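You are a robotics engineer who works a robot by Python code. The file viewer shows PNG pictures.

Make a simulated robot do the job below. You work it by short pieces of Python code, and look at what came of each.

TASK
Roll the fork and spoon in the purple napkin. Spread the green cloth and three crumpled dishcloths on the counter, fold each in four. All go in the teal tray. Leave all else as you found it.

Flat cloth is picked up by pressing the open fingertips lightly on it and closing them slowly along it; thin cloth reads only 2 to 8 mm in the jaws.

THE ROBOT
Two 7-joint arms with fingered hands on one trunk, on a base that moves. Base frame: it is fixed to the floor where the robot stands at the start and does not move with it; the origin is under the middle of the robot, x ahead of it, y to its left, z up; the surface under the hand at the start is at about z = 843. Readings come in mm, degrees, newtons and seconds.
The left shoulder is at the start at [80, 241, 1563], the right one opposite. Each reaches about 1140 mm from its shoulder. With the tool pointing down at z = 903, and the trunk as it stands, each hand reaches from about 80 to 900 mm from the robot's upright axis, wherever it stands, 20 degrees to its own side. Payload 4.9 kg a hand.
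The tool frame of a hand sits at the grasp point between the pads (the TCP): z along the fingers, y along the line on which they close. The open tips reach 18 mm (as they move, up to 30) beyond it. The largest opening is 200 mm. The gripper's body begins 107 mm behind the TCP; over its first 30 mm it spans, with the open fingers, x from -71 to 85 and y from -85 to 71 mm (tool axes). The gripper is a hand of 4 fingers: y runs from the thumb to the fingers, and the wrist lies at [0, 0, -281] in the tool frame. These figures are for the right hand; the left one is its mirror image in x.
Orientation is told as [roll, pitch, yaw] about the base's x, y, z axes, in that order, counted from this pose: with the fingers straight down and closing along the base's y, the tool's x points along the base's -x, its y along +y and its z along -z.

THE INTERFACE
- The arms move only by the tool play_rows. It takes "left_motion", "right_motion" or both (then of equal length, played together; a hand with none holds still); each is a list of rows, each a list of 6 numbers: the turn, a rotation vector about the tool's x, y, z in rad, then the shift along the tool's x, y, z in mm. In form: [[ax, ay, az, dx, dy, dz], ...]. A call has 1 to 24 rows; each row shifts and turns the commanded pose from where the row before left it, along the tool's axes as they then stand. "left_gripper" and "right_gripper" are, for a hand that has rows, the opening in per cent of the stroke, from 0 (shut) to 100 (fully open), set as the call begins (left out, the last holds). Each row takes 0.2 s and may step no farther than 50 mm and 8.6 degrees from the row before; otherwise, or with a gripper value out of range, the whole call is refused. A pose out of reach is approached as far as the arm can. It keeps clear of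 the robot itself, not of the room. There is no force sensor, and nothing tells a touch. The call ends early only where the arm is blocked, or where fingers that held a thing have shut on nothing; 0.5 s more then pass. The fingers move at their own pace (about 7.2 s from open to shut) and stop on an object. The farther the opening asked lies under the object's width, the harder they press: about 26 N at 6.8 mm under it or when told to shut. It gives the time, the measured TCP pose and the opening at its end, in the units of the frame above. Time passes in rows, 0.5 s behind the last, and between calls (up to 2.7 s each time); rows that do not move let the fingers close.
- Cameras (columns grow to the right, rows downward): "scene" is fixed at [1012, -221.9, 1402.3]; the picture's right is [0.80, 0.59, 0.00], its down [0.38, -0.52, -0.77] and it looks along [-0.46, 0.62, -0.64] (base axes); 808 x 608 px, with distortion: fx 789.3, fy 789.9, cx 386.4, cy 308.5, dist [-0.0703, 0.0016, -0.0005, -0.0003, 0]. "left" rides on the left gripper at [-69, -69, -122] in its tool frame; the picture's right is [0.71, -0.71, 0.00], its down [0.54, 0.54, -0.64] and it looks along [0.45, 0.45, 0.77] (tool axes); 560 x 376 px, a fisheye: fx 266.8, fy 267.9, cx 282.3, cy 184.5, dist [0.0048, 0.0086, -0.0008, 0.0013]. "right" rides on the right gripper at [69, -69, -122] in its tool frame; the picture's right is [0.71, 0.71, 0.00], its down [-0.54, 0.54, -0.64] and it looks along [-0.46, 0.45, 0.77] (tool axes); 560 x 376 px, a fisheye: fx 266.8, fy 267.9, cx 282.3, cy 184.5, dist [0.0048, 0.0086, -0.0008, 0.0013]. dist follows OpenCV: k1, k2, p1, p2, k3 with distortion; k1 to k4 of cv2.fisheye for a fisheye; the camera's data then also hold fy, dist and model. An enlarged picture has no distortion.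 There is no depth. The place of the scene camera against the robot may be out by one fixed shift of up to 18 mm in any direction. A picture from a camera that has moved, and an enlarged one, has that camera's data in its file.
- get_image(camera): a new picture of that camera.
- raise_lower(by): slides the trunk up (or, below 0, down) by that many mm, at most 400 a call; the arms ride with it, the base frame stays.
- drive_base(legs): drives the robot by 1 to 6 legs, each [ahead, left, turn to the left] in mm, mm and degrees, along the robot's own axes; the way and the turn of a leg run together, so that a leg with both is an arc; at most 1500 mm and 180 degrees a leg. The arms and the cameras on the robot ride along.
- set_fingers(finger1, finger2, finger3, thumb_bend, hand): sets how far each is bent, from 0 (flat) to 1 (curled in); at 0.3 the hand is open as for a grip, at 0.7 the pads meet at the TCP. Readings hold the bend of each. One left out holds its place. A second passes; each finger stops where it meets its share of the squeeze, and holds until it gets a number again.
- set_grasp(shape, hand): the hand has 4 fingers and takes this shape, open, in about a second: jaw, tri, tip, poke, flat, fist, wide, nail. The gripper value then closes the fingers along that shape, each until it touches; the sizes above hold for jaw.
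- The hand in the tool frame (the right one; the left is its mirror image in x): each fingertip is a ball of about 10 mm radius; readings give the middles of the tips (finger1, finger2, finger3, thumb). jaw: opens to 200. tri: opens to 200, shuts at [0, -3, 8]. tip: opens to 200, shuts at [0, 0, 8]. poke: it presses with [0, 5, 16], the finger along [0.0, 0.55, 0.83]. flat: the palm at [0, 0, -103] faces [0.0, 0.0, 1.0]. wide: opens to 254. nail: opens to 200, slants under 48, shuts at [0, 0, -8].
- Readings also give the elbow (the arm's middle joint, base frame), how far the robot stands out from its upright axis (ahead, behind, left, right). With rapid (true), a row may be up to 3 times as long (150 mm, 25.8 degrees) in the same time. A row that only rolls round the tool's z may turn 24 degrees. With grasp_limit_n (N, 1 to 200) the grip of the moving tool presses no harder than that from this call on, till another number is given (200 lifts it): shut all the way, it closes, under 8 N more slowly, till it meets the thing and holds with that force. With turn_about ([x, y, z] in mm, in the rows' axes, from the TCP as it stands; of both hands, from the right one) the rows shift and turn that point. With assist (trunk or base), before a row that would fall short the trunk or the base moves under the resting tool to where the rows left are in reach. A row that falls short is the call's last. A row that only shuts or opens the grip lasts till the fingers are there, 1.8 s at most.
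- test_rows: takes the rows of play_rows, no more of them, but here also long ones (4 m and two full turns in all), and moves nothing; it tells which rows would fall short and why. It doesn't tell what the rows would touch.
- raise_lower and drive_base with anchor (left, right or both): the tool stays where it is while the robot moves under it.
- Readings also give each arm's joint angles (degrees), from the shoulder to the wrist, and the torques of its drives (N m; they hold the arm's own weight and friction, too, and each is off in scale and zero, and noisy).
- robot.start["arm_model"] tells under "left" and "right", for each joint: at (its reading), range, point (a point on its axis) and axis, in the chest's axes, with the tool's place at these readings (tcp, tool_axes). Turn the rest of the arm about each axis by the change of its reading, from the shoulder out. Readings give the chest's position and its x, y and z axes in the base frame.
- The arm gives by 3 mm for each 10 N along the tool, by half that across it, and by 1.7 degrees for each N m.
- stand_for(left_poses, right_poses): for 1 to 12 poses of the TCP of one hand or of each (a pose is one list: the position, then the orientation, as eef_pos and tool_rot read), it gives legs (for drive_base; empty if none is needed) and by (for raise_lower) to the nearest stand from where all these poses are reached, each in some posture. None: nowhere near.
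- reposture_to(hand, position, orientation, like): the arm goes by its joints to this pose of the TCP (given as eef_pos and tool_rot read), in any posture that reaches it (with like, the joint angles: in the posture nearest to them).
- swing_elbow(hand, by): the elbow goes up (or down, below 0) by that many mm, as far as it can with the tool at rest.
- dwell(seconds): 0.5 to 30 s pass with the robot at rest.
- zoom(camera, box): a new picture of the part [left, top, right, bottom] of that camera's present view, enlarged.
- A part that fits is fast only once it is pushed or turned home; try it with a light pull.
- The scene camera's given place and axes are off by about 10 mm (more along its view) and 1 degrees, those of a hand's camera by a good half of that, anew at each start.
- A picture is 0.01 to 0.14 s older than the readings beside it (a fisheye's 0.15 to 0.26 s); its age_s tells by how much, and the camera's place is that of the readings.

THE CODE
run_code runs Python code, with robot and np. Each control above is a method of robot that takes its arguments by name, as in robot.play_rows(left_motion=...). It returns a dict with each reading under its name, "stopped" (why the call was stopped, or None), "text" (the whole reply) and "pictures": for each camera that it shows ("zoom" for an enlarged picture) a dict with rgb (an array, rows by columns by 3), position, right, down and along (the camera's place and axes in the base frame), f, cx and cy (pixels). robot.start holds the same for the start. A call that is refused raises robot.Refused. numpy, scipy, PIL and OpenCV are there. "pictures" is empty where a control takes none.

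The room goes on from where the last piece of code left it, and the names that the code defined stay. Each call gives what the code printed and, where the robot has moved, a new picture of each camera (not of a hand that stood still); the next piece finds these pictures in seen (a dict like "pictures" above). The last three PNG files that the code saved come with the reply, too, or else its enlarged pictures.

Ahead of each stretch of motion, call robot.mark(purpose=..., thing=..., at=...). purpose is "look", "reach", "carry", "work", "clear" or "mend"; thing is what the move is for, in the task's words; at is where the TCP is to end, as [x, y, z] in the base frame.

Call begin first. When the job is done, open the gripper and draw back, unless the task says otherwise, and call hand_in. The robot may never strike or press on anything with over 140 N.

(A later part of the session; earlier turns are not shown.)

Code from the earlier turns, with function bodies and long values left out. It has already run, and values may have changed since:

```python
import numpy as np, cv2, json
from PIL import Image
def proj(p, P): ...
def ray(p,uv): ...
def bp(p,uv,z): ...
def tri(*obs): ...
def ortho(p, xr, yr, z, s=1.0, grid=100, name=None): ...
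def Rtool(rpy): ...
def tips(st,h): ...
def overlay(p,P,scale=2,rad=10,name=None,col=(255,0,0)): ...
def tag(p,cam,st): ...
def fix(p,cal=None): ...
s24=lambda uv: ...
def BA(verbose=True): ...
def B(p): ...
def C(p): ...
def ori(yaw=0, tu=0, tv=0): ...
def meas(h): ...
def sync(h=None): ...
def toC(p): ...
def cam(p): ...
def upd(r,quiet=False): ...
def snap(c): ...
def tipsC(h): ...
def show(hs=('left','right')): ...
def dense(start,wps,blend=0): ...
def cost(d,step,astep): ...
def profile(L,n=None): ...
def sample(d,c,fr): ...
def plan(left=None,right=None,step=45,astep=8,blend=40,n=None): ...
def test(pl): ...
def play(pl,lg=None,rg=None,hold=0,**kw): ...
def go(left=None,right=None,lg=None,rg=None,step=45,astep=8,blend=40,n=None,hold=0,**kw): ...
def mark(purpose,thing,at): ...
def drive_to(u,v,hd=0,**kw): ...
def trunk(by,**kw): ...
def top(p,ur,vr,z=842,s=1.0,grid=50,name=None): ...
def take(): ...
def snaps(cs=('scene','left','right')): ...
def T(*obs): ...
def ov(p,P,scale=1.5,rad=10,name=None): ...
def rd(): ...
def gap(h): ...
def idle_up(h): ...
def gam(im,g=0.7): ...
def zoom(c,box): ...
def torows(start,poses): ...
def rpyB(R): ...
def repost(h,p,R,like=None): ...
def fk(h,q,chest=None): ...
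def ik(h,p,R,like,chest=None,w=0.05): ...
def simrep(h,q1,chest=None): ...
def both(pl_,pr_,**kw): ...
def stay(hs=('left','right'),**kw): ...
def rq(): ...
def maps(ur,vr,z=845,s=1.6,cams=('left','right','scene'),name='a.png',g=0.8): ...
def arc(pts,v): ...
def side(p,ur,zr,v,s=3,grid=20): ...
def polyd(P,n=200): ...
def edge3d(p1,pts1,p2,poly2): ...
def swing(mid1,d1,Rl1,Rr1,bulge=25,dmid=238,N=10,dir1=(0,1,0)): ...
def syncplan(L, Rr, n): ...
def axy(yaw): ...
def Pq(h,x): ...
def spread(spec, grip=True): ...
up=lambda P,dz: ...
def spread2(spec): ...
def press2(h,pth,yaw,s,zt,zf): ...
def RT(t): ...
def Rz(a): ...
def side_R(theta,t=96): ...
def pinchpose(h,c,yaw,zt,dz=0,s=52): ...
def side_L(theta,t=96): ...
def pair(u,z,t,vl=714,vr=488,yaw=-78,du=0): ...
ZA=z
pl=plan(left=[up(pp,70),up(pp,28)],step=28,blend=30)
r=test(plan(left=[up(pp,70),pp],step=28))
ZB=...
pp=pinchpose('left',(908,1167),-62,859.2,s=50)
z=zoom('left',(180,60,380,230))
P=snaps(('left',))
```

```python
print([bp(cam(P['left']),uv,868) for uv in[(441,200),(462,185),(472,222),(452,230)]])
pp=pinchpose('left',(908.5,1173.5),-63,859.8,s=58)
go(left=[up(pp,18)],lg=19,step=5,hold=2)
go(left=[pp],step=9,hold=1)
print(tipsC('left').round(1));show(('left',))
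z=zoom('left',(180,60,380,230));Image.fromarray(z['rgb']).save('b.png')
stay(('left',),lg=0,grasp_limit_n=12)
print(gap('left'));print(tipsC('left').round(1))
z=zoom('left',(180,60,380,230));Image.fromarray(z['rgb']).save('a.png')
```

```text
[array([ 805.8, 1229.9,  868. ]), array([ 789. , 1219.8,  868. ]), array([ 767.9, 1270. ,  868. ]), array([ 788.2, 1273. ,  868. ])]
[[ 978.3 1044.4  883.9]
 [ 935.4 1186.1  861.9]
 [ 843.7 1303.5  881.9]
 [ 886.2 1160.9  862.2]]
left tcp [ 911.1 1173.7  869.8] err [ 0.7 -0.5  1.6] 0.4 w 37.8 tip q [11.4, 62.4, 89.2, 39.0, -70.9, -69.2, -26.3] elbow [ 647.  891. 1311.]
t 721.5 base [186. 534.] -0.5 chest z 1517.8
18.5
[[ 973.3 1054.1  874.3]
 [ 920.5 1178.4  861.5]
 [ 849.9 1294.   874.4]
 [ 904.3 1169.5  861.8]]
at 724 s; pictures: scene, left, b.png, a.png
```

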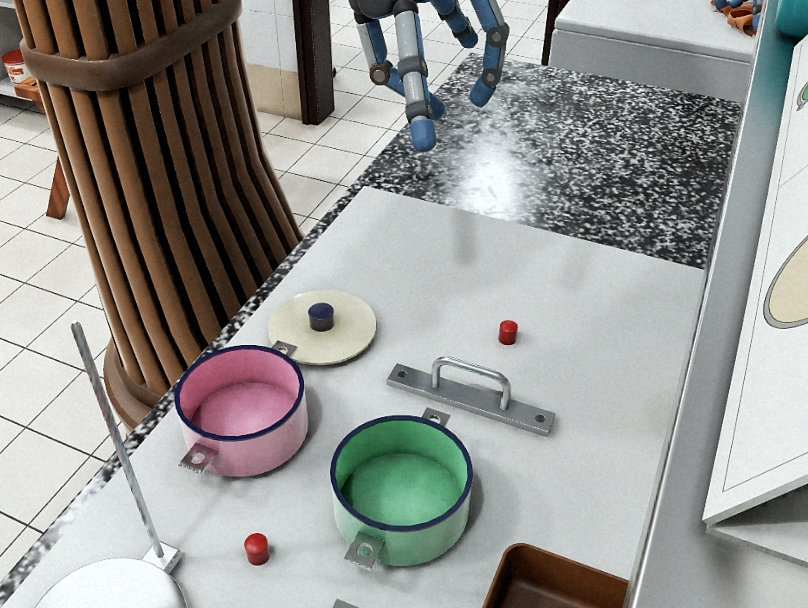

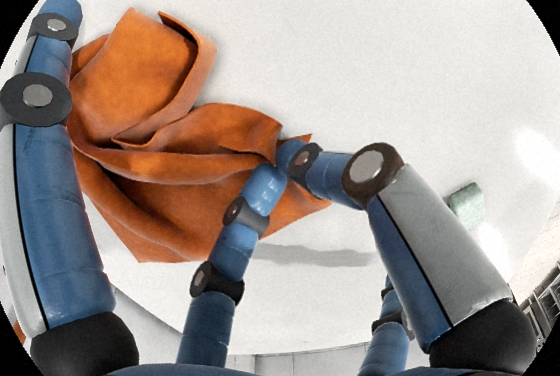

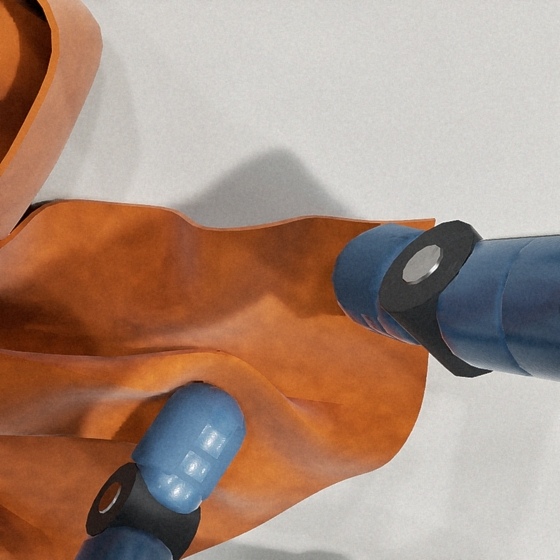

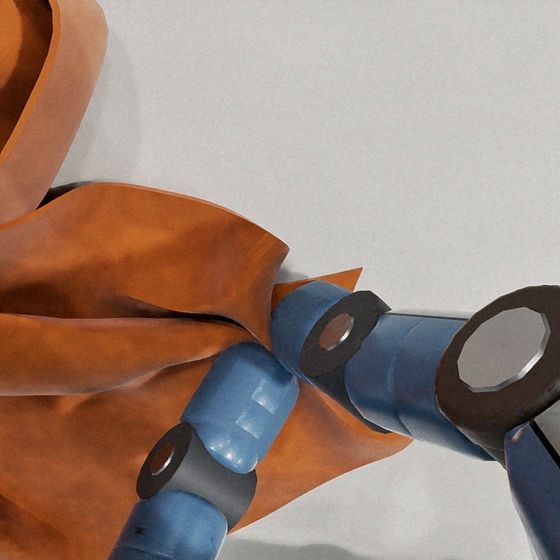

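```python
mark('carry','orange dishcloth',(780,700,1292))
pl=plan(left=[(Pq('left',(920,1170,930)),ori(-63,2)),(Pq('left',(935,1140,1125)),ori(-70,14))],step=30,blend=40)
r=test(pl)
if 'short' not in r['text']:
    play(pl);print(gap('left'))
    if gap('left')>16.5:
        trunk(170)
        pl=plan(left=[(Pq('left',(850,930,1300)),ori(-78,20)),(Pq('left',(780,700,1292)),ori(-77,24))],right=[(Pq('right',(640,300,1150)),ori(-78,24))],step=34,blend=100)
        r=test(pl)
        if 'short' not in r['text']:
            play(pl,hold=3)
    show();print(gap('left'))
    P=snaps()
    Image.fromarray(np.hstack([gam(P['left']['rgb'],0.9),gam(P['right']['rgb'],0.9)])).save('b.png')
    z=zoom('scene',(480,0,720,180));Image.fromarray(gam(z['rgb'],0.9)).save('c.png')
```

```text
every row is in reach
left fingertips at the last pose, as now bent (base frame): [[738.0, 1203.0, 1140.0], [678.0, 1322.0, 1119.0], [595.0, 1430.0, 1118.0], [662.0, 1312.0, 1115.0]]
18.9
every row is in reach
left fingertips at the last pose, as now bent (base frame): [[660.0, 749.0, 1297.0], [622.0, 859.0, 1288.0], [566.0, 959.0, 1276.0], [607.0, 850.0, 1281.0]]
right fingertips at the last pose, as now bent (base frame): [[496.0, 564.0, 1150.0], [582.0, 442.0, 1153.0], [612.0, 297.0, 1175.0], [543.0, 423.0, 1134.0]]
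left tcp [ 781.4  701.2 1292.5] err [-0.6  0.5  0.1] 0.3 w 0.0 tip q [-73.4, 78.8, 105.7, 132.2, -49.3, -75.3, -51.5] elbow [ 427.  366. 1590.]
right tcp [ 639.7  300.2 1151.1] err [ 0.2 -0.6  0.8] 0.4 w 28.2 tip q [80.9, 60.8, -132.1, 139.2, 17.4, -81.1, 59.6] elbow [ 354.  -75. 1446.]
t 734.1 base [186. 534.] -0.5 chest z 1688.2
18.9
at 735 s; pictures: scene, right, left, b.png, c.png
```

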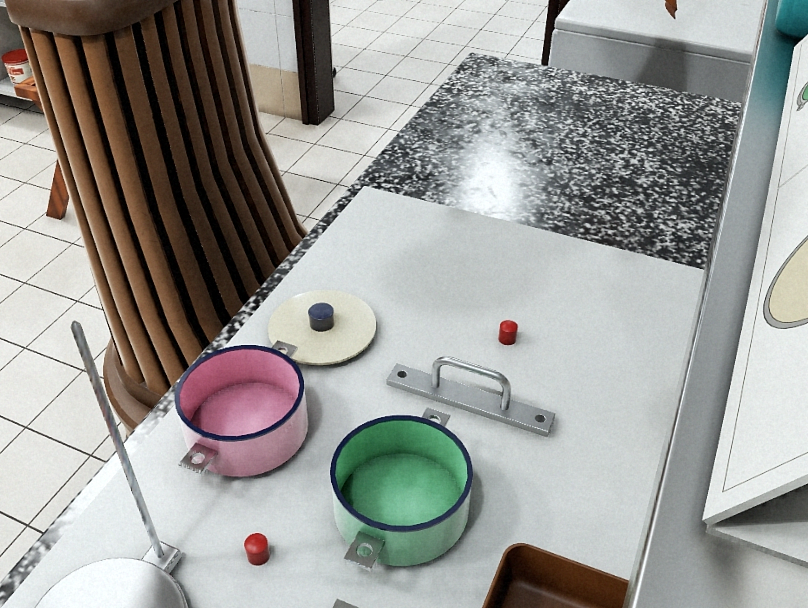

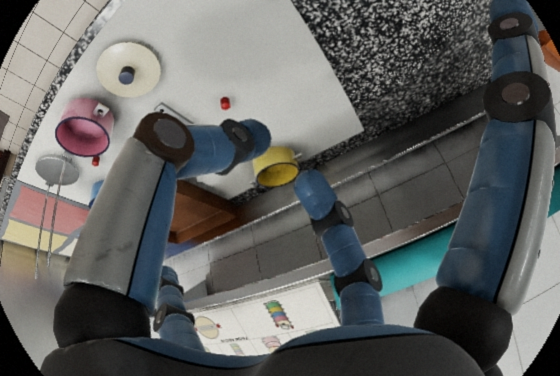

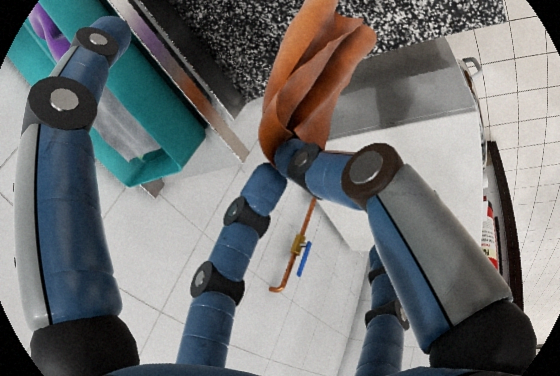

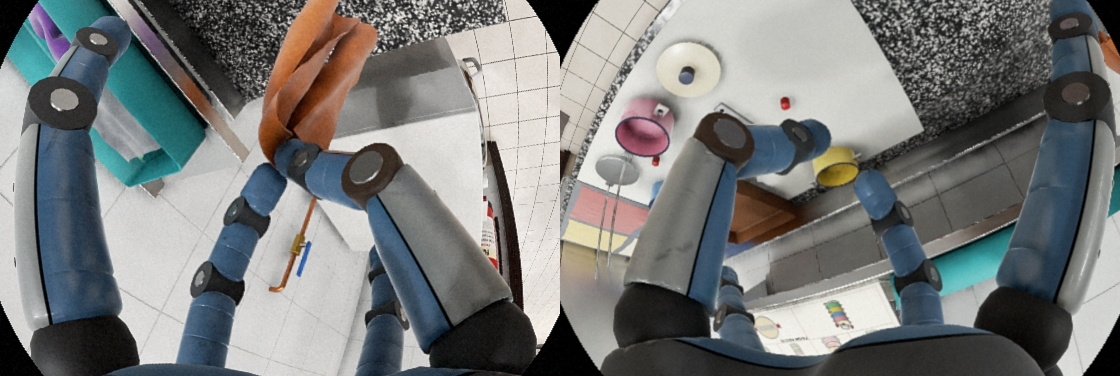

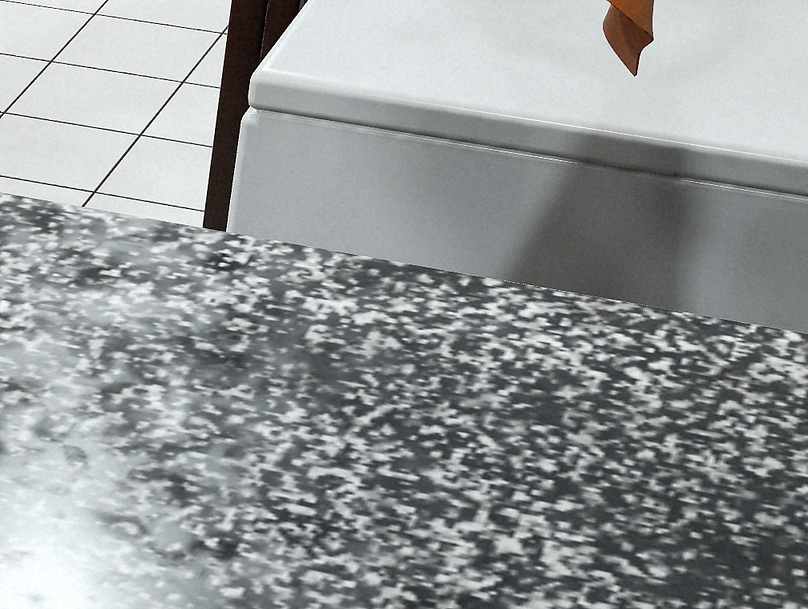

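```python
tgt=(Pq('right',(760,520,1045)),side_R(85,96))
pl=plan(right=[(Pq('right',(690,400,1100)),ori(-86,12,50)),tgt],step=40,blend=80)
r=test(pl);print(len(pl['right']))
if 'short' not in r['text']:
    mark('reach','orange dishcloth',(780,680,1045))
    play(pl,rg=15,hold=1)
    show()
    P=snaps()
    Image.fromarray(gam(P['right']['rgb'],0.9)).resize((1120,752)).save('b.png')
    ZL=zoom('left',(240,0,400,180));Image.fromarray(gam(ZL['rgb'],0.9)).save('c.png')
```

```text
every row is in reach
right fingertips at the last pose, as now bent (base frame): [[632.0, 644.0, 1191.0], [652.0, 684.0, 1048.0], [630.0, 675.0, 900.0], [605.0, 677.0, 1047.0]]
14
left tcp [ 780.7  700.5 1292.8] err [-1.3 -0.2  0.4] 0.3 w 0.0 tip q [-73.7, 78.9, 105.7, 132.4, -49.3, -75.1, -51.4] elbow [ 425.  366. 1591.]
right tcp [ 760.1  520.  1046.5] err [ 0.6 -0.8  1.2] 0.5 w 30.0 tip q [49.0, 24.6, -84.2, 48.7, 137.5, -76.4, -38.5] elbow [ 421.  175. 1283.]
t 741.2 base [186. 534.] -0.5 chest z 1688.1
at 742 s; pictures: scene, right, b.png, c.png
```

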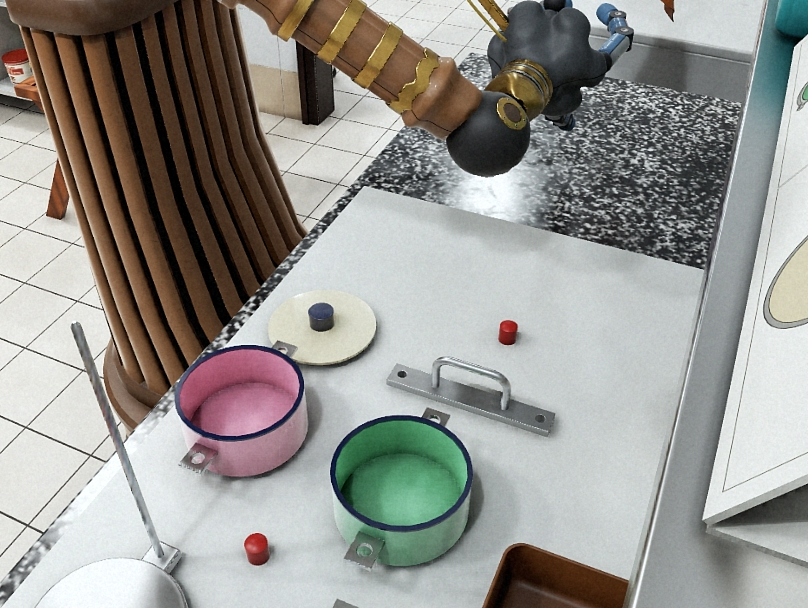

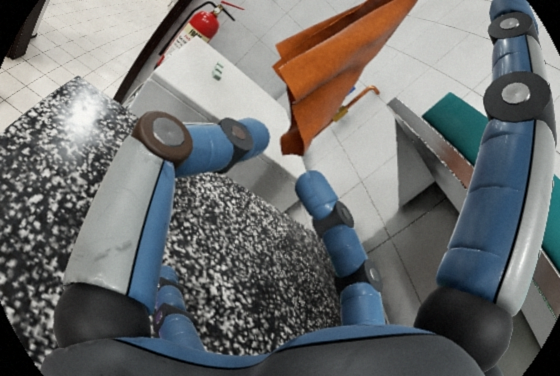

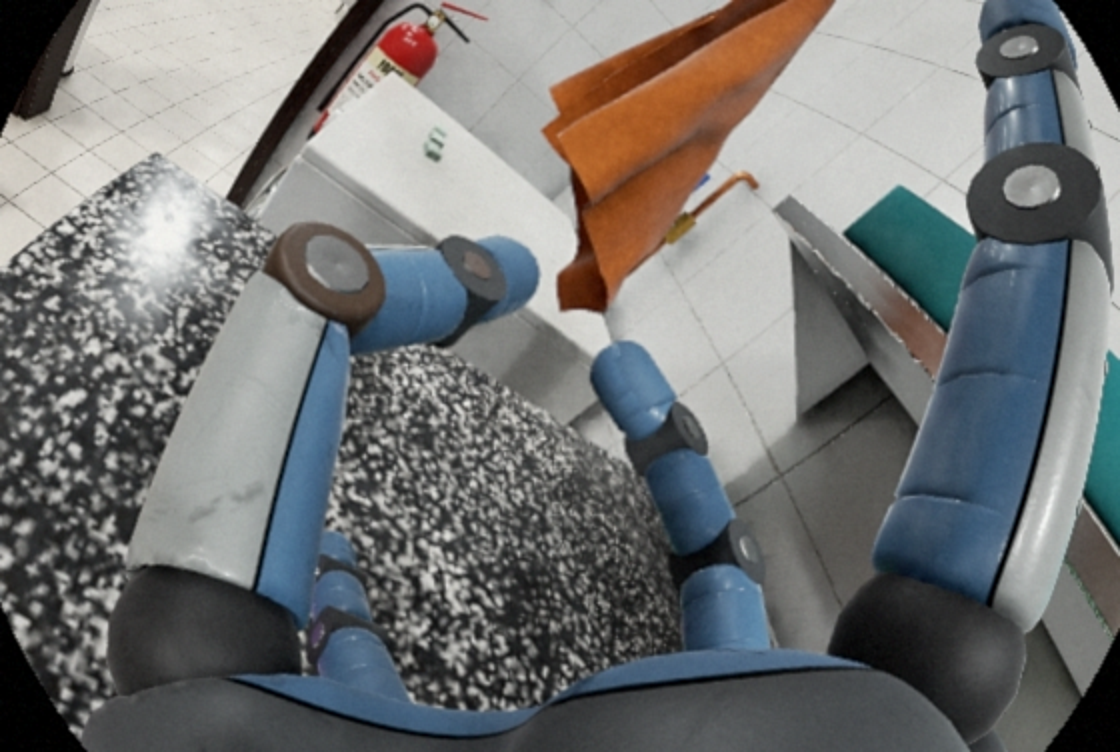

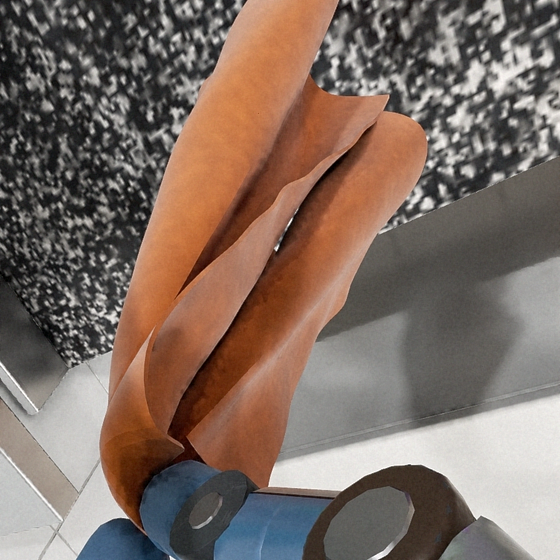

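```python
ZR=zoom('right',(250,0,400,160));Image.fromarray(gam(ZR['rgb'],0.8)).resize((int(ZR['rgb'].shape[1]*1.5),int(ZR['rgb'].shape[0]*1.5))).save('a.png')
ZL=zoom('left',(310,0,390,80));Image.fromarray(gam(ZL['rgb'],0.8)).resize((840,840)).save('b.png')
print(ZR['rgb'].shape,ZL['rgb'].shape)
print(T((P['right'],(271,65)),(P['left'],(351,27))))
```

```text
(560, 560, 3) (560, 560, 3)
(array([ 764.6,  694.7, 1066.1]), array([8.6, 8.6]))
at 745 s; pictures: a.png, b.png
```

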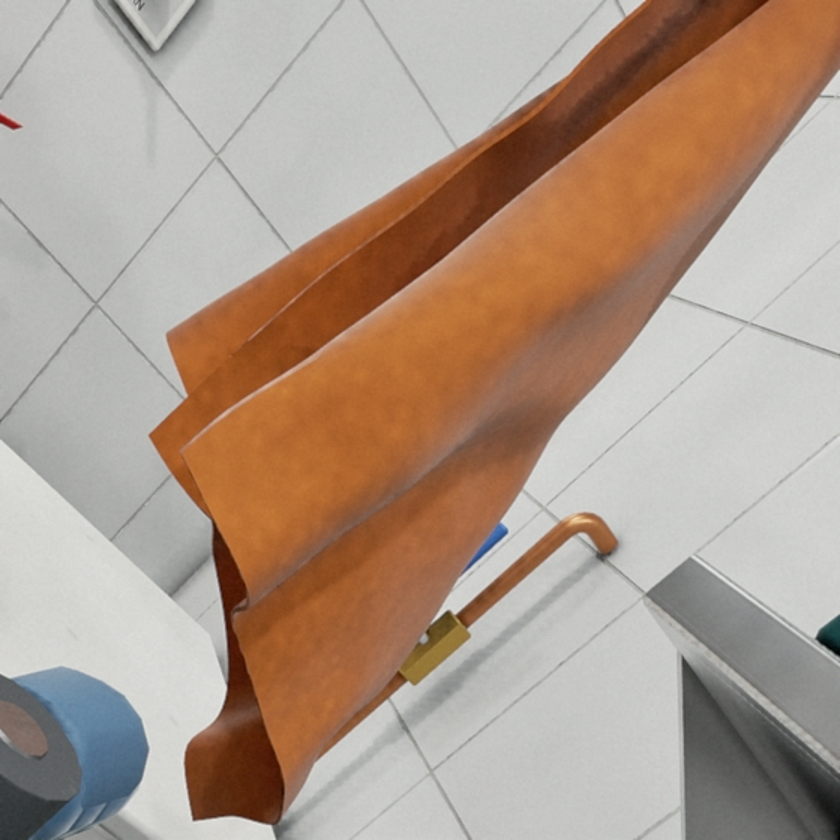

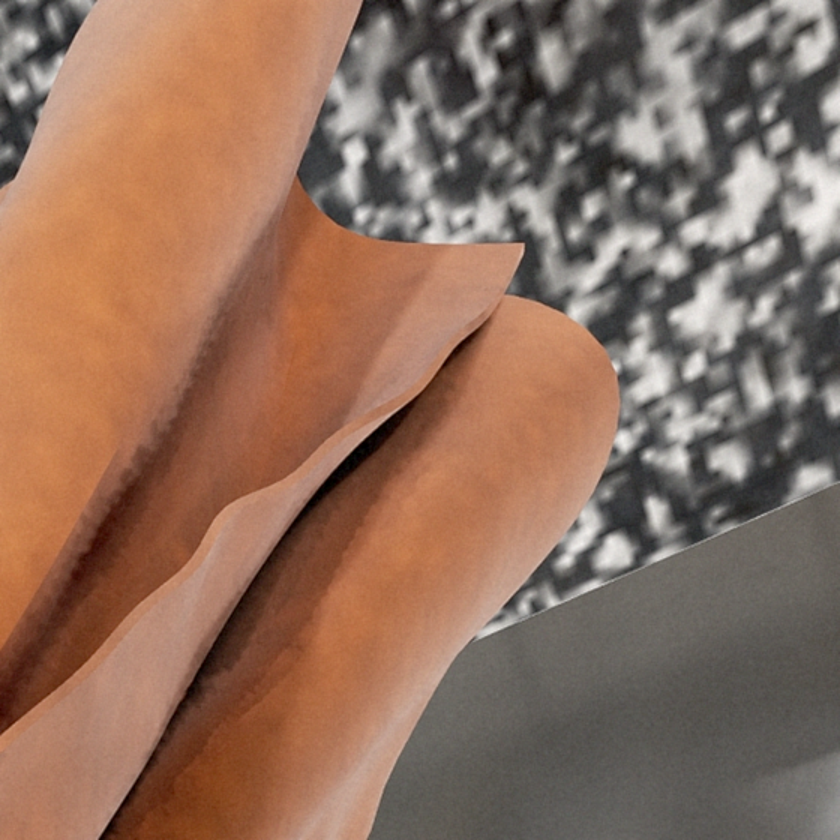

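```python
s=1/1.5
c0=T((ZR,(149*s,436*s)),(ZL,(523*s,243*s)));print('corner',c0)
print('far roll',T((ZR,(166*s,333*s)),(ZL,(605*s,345*s))))
print(cam(ZR)['position'].round(),cam(ZL)['position'].round(),tipsC('left').round())
```

```text
corner (array([ 754.6,  689.2, 1064.7]), array([0.8, 0.8]))
far roll (array([ 744.5,  701.3, 1083.8]), array([0.2, 0.2]))
[ 682.  401. 1100.] [ 691.  625. 1377.] [[ 806.  588. 1299.]
 [ 793.  704. 1289.]
 [ 759.  814. 1277.]
 [ 776.  698. 1282.]]
at 745 s; pictures: none, as the robot has not moved
```

```python
S=lambda L:[(x*s,y*s) for x,y in L]
print('upper edge')
E1=edge3d(ZR,S([(190,395),(232,355),(300,293),(380,235),(460,172),(545,105)]),ZL,S([(523,243),(518,275),(490,318),(450,352),(420,392),(345,428),(290,475),(225,507),(190,565),(130,612),(85,660),(0,735)]))
print('lower edge')
E2=edge3d(ZR,S([(165,462),(185,490),(205,512)]),ZL,S([(523,243),(440,243),(380,240),(340,225),(310,200),(298,175)]))
ZL2=zoom('left',(270,0,400,130))
print('near roll silhouette')
Image.fromarray(gam(ZL2['rgb'],0.8)).resize((840,840)).save('b.png')
print(T((ZR,(182*s,452*s)),(P['left'],(337,-12))))
for z_ in (1040,1050,1060,1070,1080): print(bp(cam(ZR),(182*s,452*s),z_))
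```

```text
upper edge
(126.66666666666666, 263.3333333333333) [ 757.2  692.5 1078.7] [0.1 0.1]
(154.66666666666666, 236.66666666666666) [ 757.5  690.2 1092.5] [0.1 0.1]
(200.0, 195.33333333333331) [ 759.2  688.1 1113.2] [0. 0.]
(253.33333333333331, 156.66666666666666) [ 762.4  683.2 1133.7] [0. 0.]
(306.66666666666663, 114.66666666666666) [ 765.2  680.  1153.5] [0.1 0. ]
(363.3333333333333, 70.0) [ 767.6  676.3 1172.9] [0. 0.]
lower edge
(110.0, 308.0) [ 761.8  685.3 1063.7] [0. 0.]
(123.33333333333333, 326.66666666666663) [ 769.2  681.3 1062.8] [0.1 0.1]
(136.66666666666666, 341.3333333333333) [ 775.2  676.  1063.3] [0.1 0.1]
near roll silhouette
(array([ 757.9,  645.9, 1073.9]), array([5.9, 5.9]))
[ 836.9  941.6 1040. ]
[ 811.   851.4 1050. ]
[ 785.1  761.3 1060. ]
[ 759.2  671.2 1070. ]
[ 733.3  581.1 1080. ]
at 745 s; pictures: b.png
```

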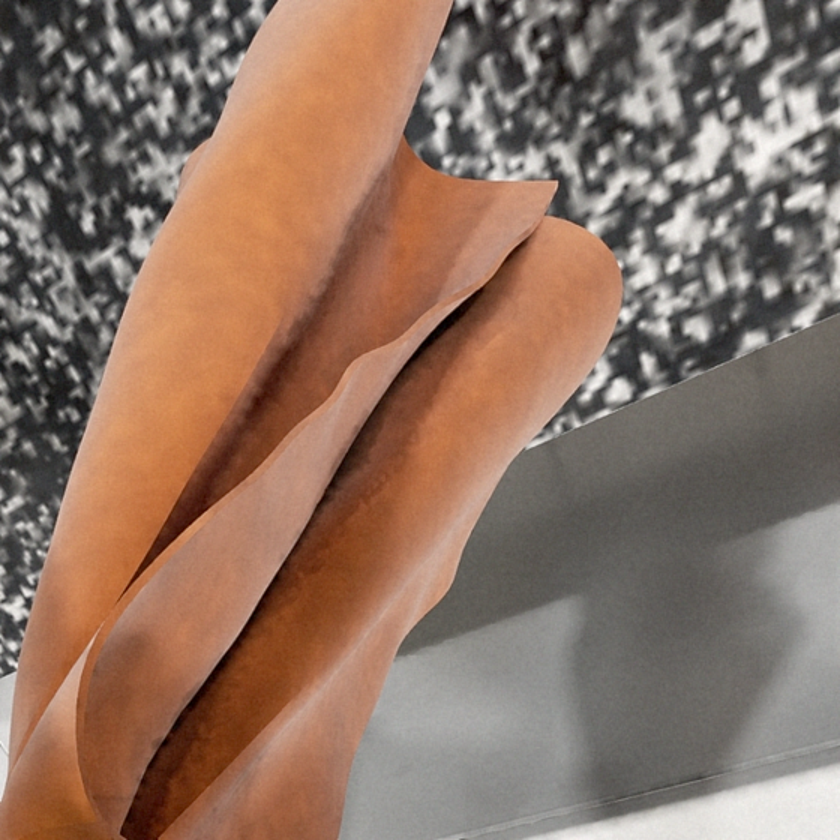

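```python
pl=plan(left=[(Pq('left',(780,700,1292)),ori(20,24))],astep=7)
r=test(pl)
if 'short' not in r['text']:
    mark('work','orange dishcloth',(780,700,1292))
    play(pl,hold=5)
    show();print(gap('left'))
    P=snaps(('left','right'))
    Image.fromarray(np.hstack([gam(P['left']['rgb'],0.9),gam(P['right']['rgb'],0.9)])).save('c.png')
    ZR=zoom('right',(250,0,410,160));Image.fromarray(gam(ZR['rgb'],0.8)).resize((840,840)).save('a.png')
```

```text
every row is in reach
left fingertips at the last pose, as now bent (base frame): [[701.0, 913.0, 1331.0], [609.0, 862.0, 1282.0], [525.0, 794.0, 1242.0], [619.0, 846.0, 1286.0]]
left tcp [ 781.4  700.7 1292.1] err [-0.6 -0.  -0.3] 0.4 w 0.0 tip q [-62.9, 104.6, 121.3, 132.5, -50.1, -51.6, 24.1] elbow [ 496.  399. 1780.]
right tcp [ 760.6  520.4 1046.3] err [ 1.1 -0.4  1. ] 0.5 w 30.0 tip q [49.4, 24.6, -84.5, 49.1, 137.3, -76.2, -38.3] elbow [ 420.  174. 1283.]
t 748.7 base [186. 534.] -0.5 chest z 1687.3
19.7
at 749 s; pictures: scene, left, c.png, a.png
```

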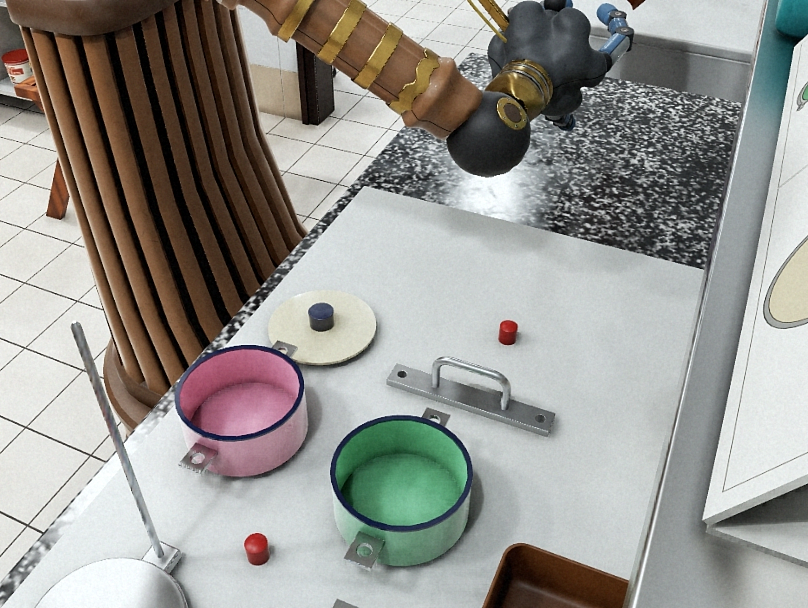

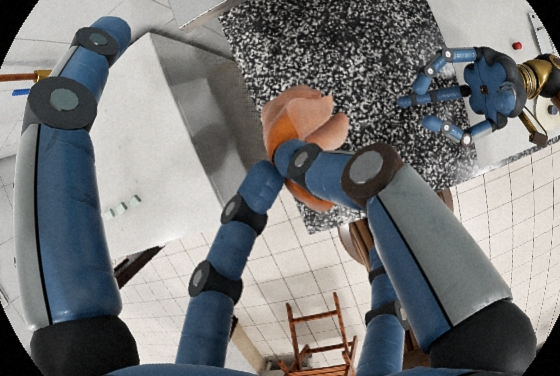

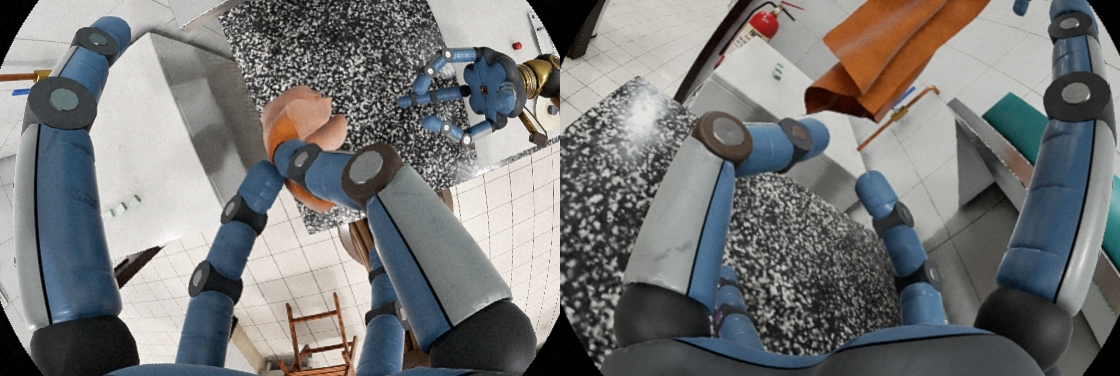

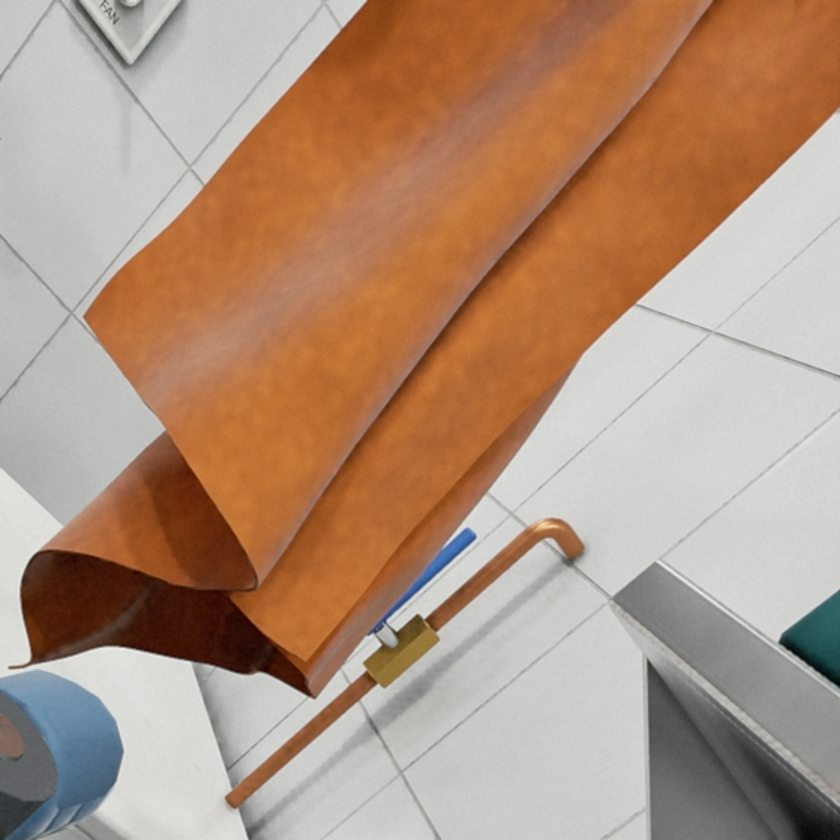

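```python
ZL=zoom('left',(255,75,365,185));Image.fromarray(gam(ZL['rgb'],0.9)).resize((840,840)).save('b.png')
Image.fromarray(gam(top(P['left'],(660,880),(580,800),1065,3.5,grid=20),0.9)).save('a.png')
ZR2=zoom('right',(230,0,470,200));Image.fromarray(gam(ZR2['rgb'],0.8)).save('c.png')
print(cam(ZL)['position'].round())
```

```text
[ 810.  664. 1430.]
at 750 s; pictures: b.png, a.png, c.png
```

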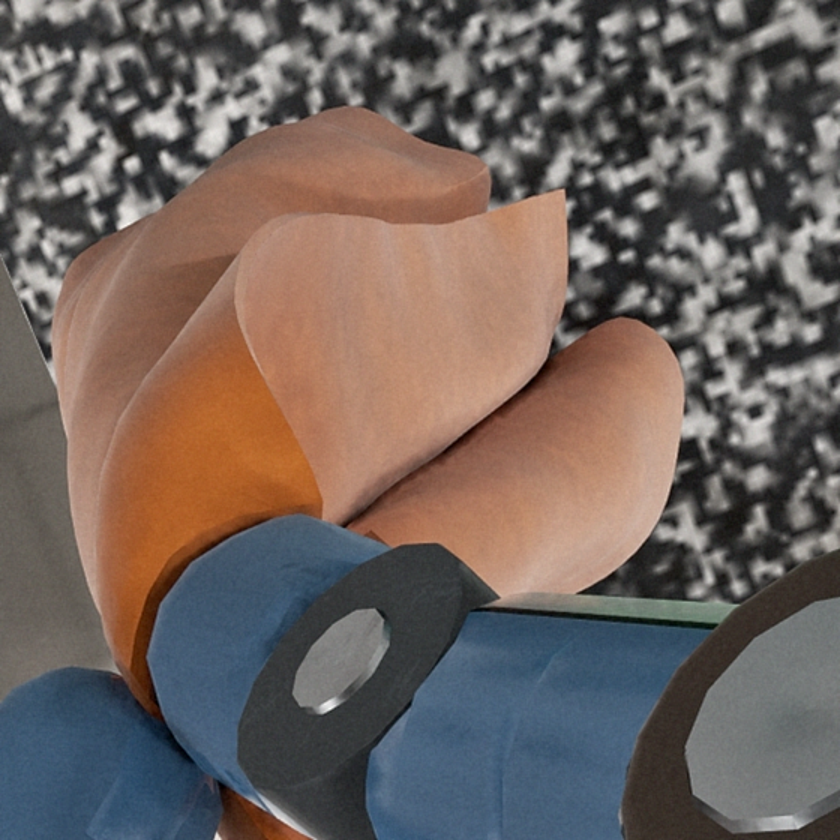

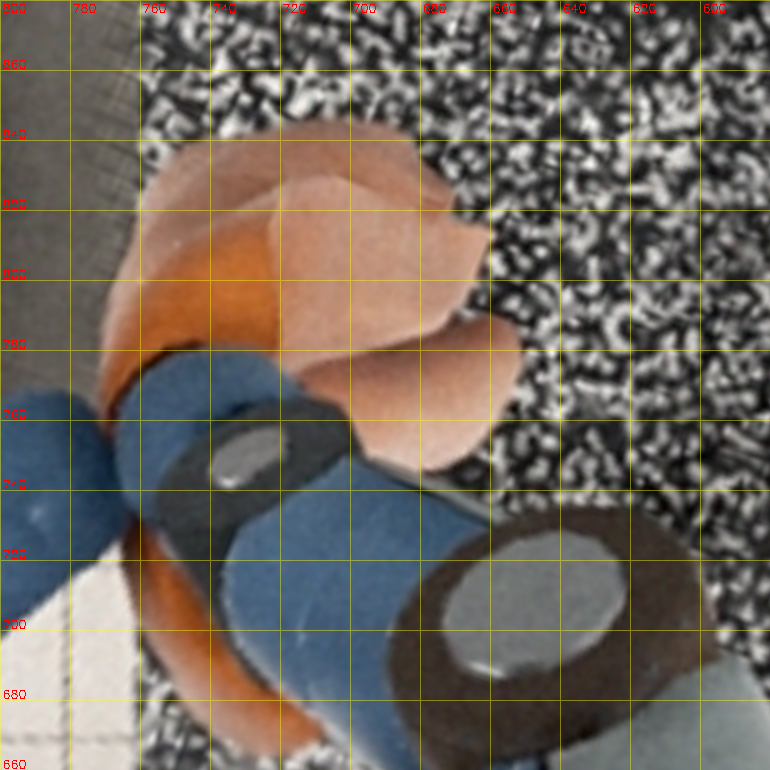

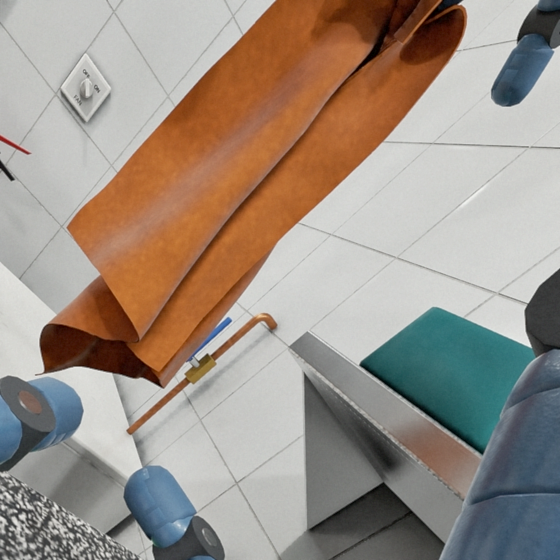

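```python
c0=T((ZR,(308*s,658*s)),(ZL,(564*s,189*s)));print('corner',c0)
print('roll',T((ZR,(257*s,585*s)),(ZL,(640*s,322*s))))
print('free edge')
E1=edge3d(ZR,S([(345,610),(400,545),(470,462),(540,395),(620,322),(720,230)]),ZL,S([(564,189),(520,200),(470,217),(430,224),(380,220),(330,213),(285,215),(250,240),(235,280),(245,335)]))
print('lower edge')
E2=edge3d(ZR,S([(290,645),(260,620),(235,598)]),ZL,S([(564,189),(568,250),(563,310),(548,360),(500,405),(430,465),(350,525)]))
print('side roll',T((ZR,(314*s,695*s)),(ZL,(490*s,175*s))))
print(bp(cam(ZR),(83*s,317*s),1090))
```

```text
corner (array([ 817.7,  656.5, 1064.5]), array([3.1, 3.1]))
roll (array([ 790.5,  652.2, 1068.9]), array([2.8, 2.8]))
free edge
(230.0, 406.66666666666663) [ 816.4  657.3 1079.7] [1.9 1.9]
(266.66666666666663, 363.3333333333333) [ 815.1  658.2 1100.2] [0.7 0.7]
(313.3333333333333, 308.0) [ 814.8  663.1 1125. ] [0. 0.]
(360.0, 263.3333333333333) [ 814.5  663.1 1145.9] [0. 0.]
(413.3333333333333, 214.66666666666666) [ 813.7  660.9 1167.3] [0. 0.]
(480.0, 153.33333333333331) [ 813.2  659.8 1192.3] [0.2 0.2]
lower edge
(193.33333333333331, 430.0) [ 815.2  657.9 1063.2] [0.2 0.2]
(173.33333333333331, 413.3333333333333) [ 805.3  660.7 1061.8] [0. 0.]
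(156.66666666666666, 398.66666666666663) [ 797.5  664.2 1060.8] [0.2 0.2]
side roll (array([ 828.8,  666. , 1057.3]), array([6.9, 6.9]))
[ 703.3  534.9 1090. ]
at 750 s; pictures: none, as the robot has not moved
```

```python
pl=plan(left=[(Pq('left',(780,700,1292)),ori(-15,24))],astep=5)
r=test(pl)
def look2(bl=(255,30,385,160),br=(250,0,410,160),z=1065):
    global P,ZR,ZL
    P=snaps(('left','right'))
    ZR=zoom('right',br);ZL=zoom('left',bl)
    Image.fromarray(gam(ZR['rgb'],0.8)).resize((840,840)).save('a.png')
    Image.fromarray(gam(ZL['rgb'],0.9)).resize((840,840)).save('b.png')
    Image.fromarray(gam(top(P['left'],(660,880),(580,800),z,3.5,grid=20),0.9)).save('c.png')
    print(cam(ZR)['position'].round(),cam(ZL)['position'].round())
if 'short' not in r['text']:
    play(pl,hold=6)
    print(gap('left'))
    look2()
```

```text
every row is in reach
left fingertips at the last pose, as now bent (base frame): [[718.0, 846.0, 1332.0], [616.0, 864.0, 1286.0], [507.0, 861.0, 1241.0], [614.0, 845.0, 1284.0]]
19.6
[ 682.  401. 1100.] [ 776.  624. 1415.]
at 753 s; pictures: scene, left, a.png, b.png, c.png
```

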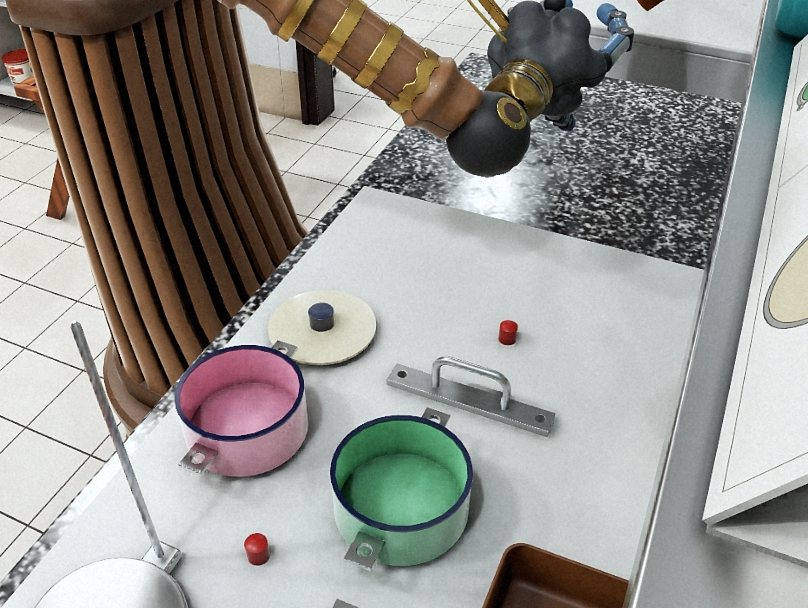

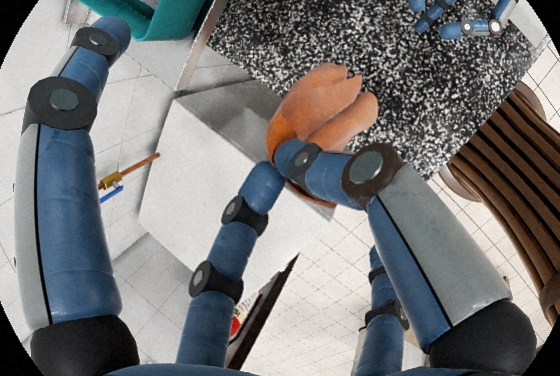

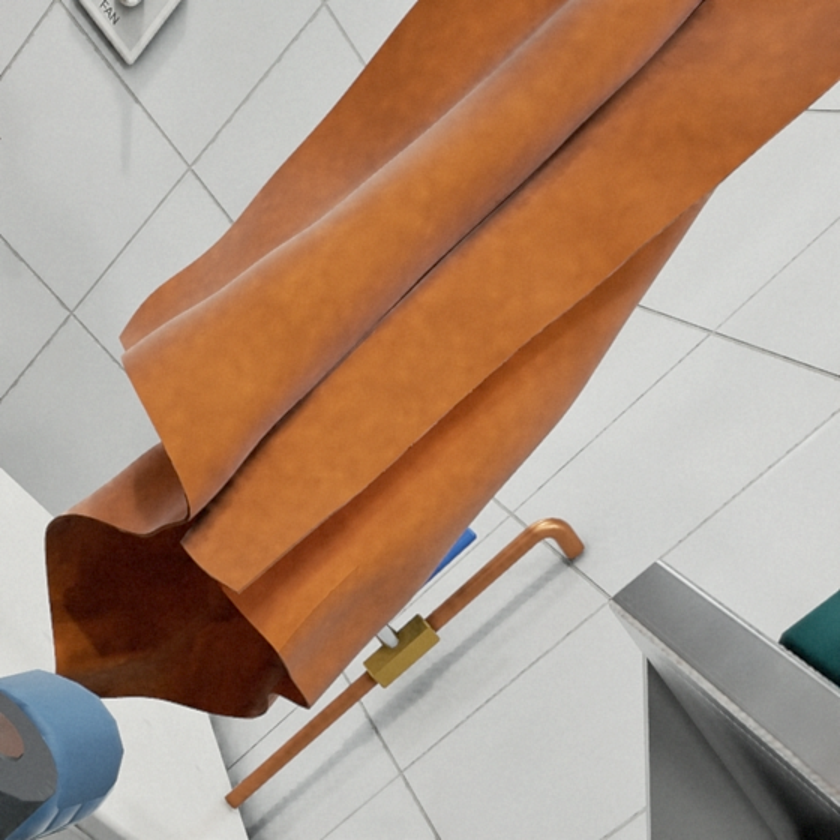

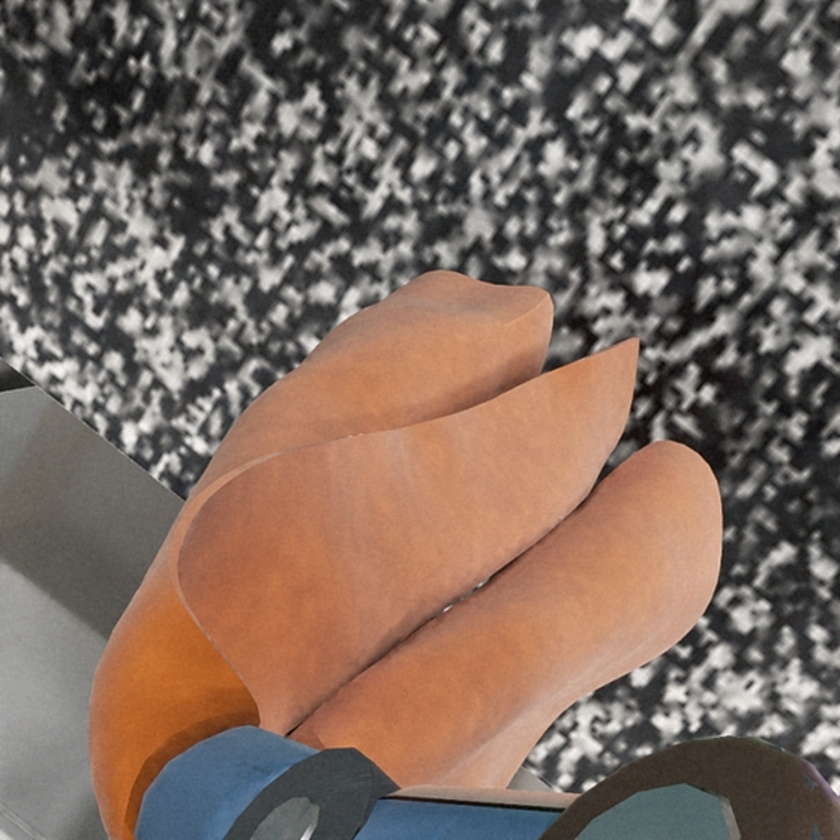

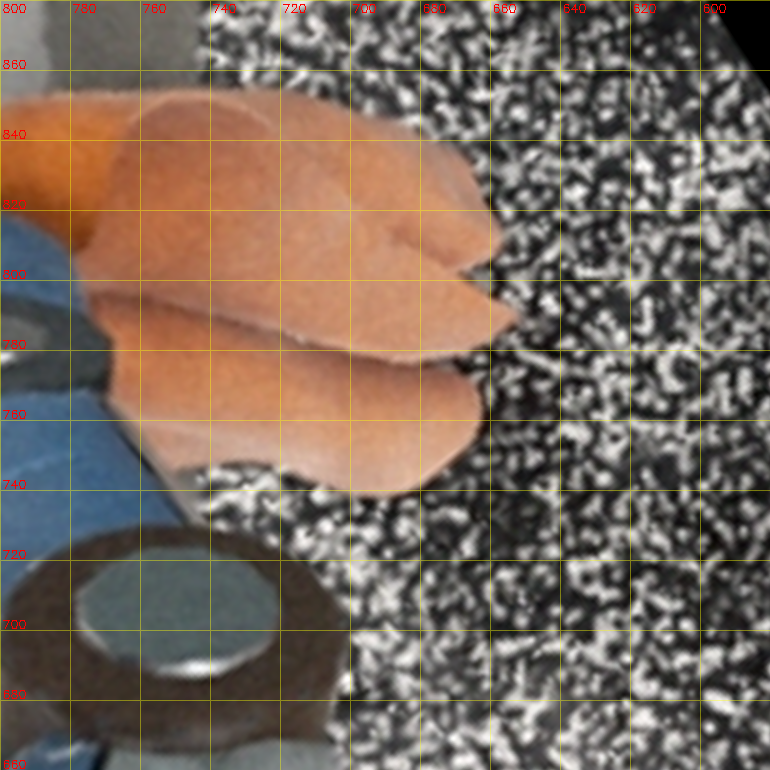

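```python
c0=T((ZR,(237*s,592*s)),(ZL,(639*s,338*s)));print('corner',c0)
print('roll th',T((ZR,(190*s,518*s)),(ZL,(665*s,442*s))))
print('roll f2',T((ZR,(307*s,707*s)),(ZL,(550*s,298*s))))
print('free edge')
E1=edge3d(ZR,S([(275,562),(340,510),(430,430),(520,348),(610,273),(715,187),(810,107)]),ZL,S([(639,338),(600,352),(545,374),(480,405),(420,424),(350,436),(280,452),(225,478),(190,520),(176,565),(190,612),(240,680)]))
print('lower edge')
E2=edge3d(ZR,S([(218,580),(198,560),(183,543)]),ZL,S([(639,338),(636,380),(628,420),(608,462),(585,500),(530,550),(440,615)]))
```

```text
corner (array([ 788.6,  651.8, 1064.2]), array([2.3, 2.3]))
roll th (array([ 770.6,  664.4, 1067.1]), array([2.8, 2.8]))
roll f2 (array([ 817.6,  652.4, 1056.2]), array([10.8, 10.8]))
free edge
(183.33333333333331, 374.66666666666663) [ 805.4  681.1 1072.8] [0. 0.]
(226.66666666666666, 340.0) [ 809.4  684.9 1094.3] [0.1 0.1]
(286.66666666666663, 286.66666666666663) [ 810.7  684.2 1123.9] [0. 0.]
(346.66666666666663, 232.0) [ 810.4  681.4 1151.1] [0. 0.]
(406.66666666666663, 182.0) [ 812.6  681.3 1175.9] [0. 0.]
(476.66666666666663, 124.66666666666666) [ 817.4  685.8 1204.5] [0. 0.]
(540.0, 71.33333333333333) [ 816.1  681.7 1225.7] [1.2 1.2]
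lower edge
(145.33333333333331, 386.66666666666663) [ 785.9  653.8 1062.5] [0.1 0.1]
(132.0, 373.3333333333333) [ 781.2  660.3 1061.5] [0. 0.]
(122.0, 362.0) [ 777.6  666.9 1060.9] [0. 0.]
at 753 s; pictures: none, as the robot has not moved
```

```python
ZR0=ZR
def sidepose(tip,theta,t=96):
    R=side_R(theta,t);return (Pq('right',np.array(tip,float)-8*R[:,2]),R)
tg=sidepose((799,617,1077),106)
pl=plan(right=[tg],step=26,astep=6)
r=test(plan(right=[tg,sidepose((785,666,1077),106)],step=26,astep=6))
if 'short' not in r['text']:
    mark('reach','orange dishcloth',(787,660,1077))
    play(pl,rg=9,hold=2)
    print(tipsC('right').round(1));show(('right',))
    look2(bl=(280,0,440,160),br=(200,50,380,230))
```

```text
right hand would fall short: row 4, 5 (row 4: the arm is stretched; short by 14.0 mm and 3.0 degrees; the last pose is in reach with the trunk moved by -150.0 mm; with assist the robot looks for a place from which the rows are in reach)
right fingertips at the last pose, as now bent (base frame): [[639.0, 788.0, 1222.0], [644.0, 832.0, 1079.0], [626.0, 816.0, 932.0], [600.0, 809.0, 1079.0]]
at 753 s; pictures: scene
```

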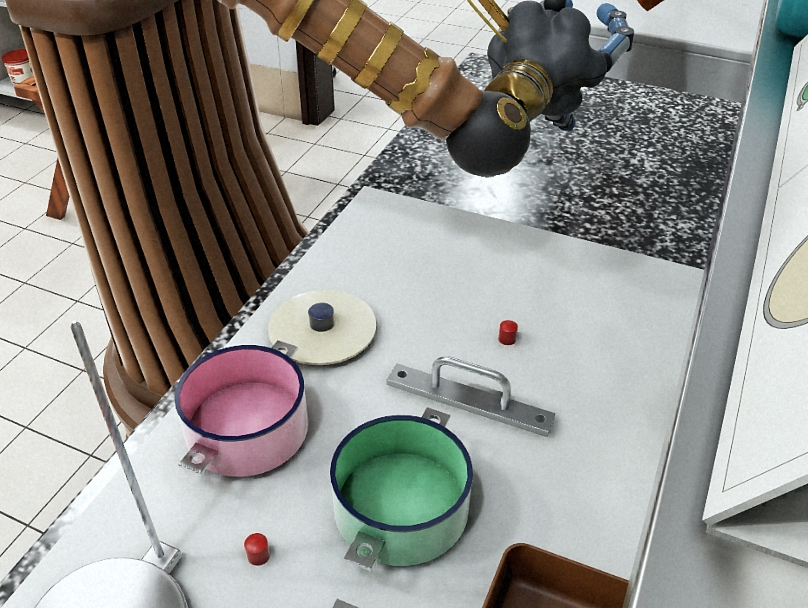

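```python
import io,contextlib
def quiet(f,*a,**k):
    with contextlib.redirect_stdout(io.StringIO()): return f(*a,**k)
for du,dz,th,t in[(0,0,100,92),(-30,0,104,94),(-35,10,106,96),(-45,0,106,96)]:
    d=np.array([du,0,dz])
    pl=plan(right=[sidepose(np.array((799,617,1077))+d,th,t),sidepose(np.array((785,668,1077))+d,th,t)],left=[(Pq('left',np.array((780,700,1292))+d),ori(-15,24))],step=26,astep=6)
    r=quiet(test,pl);print(du,dz,th,t,r['text'].split('\n')[0][:200])
```

```text
0 0 100 92 every row is in reach
-30 0 104 94 every row is in reach
-35 10 106 96 every row is in reach
-45 0 106 96 every row is in reach
at 753 s; pictures: scene
```

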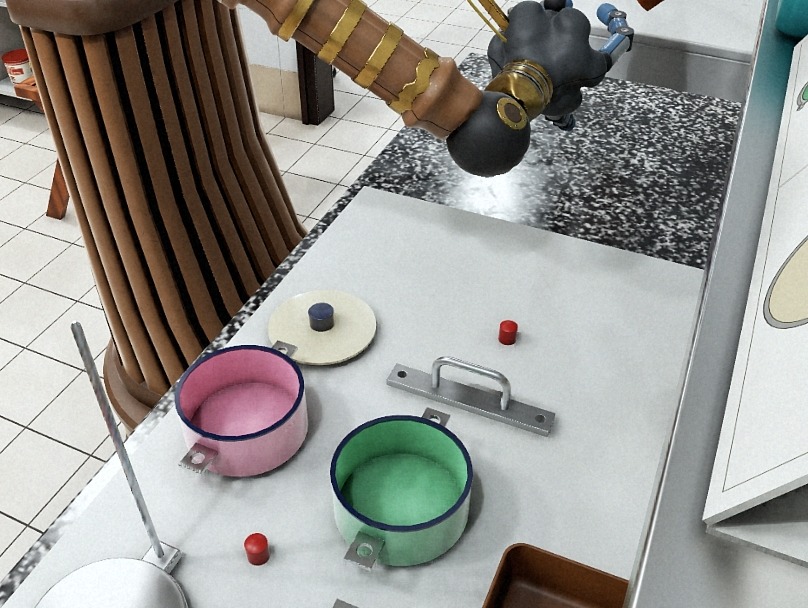

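```python
d=np.array([-45,0,0])
pl=plan(right=[sidepose(np.array((799,617,1077))+d,106,96)],left=[(Pq('left',np.array((780,700,1292))+d),ori(-15,24))],step=18,astep=4)
mark('reach','orange dishcloth',(742,660,1077))
play(pl,rg=9,hold=4)
print(tipsC('right').round(1));show()
look2(bl=(280,0,440,160),br=(200,50,380,230))
```

```text
[[ 761.8  582.3 1221.2]
 [ 771.9  622.1 1078.4]
 [ 754.9  611.6  931.1]
 [ 734.3  611.8 1078.8]]
left tcp [ 736.1  700.2 1292.9] err [-0.9 -0.5  0.5] 0.3 w 0.0 tip q [-71.4, 95.6, 116.6, 138.8, -47.0, -61.9, -5.0] elbow [ 443.  362. 1713.]
right tcp [ 755.   609.2 1077.7] err [-0.7 -0.9  1.2] 0.3 w 18.5 tip q [16.5, 35.0, -72.9, 31.0, 142.5, -88.8, -38.8] elbow [ 532.  254. 1328.]
t 756.3 base [186. 534.] -0.5 chest z 1687.5
[ 724.  470. 1131.] [ 731.  623. 1415.]
at 757 s; pictures: scene, right, left, a.png, b.png, c.png
```

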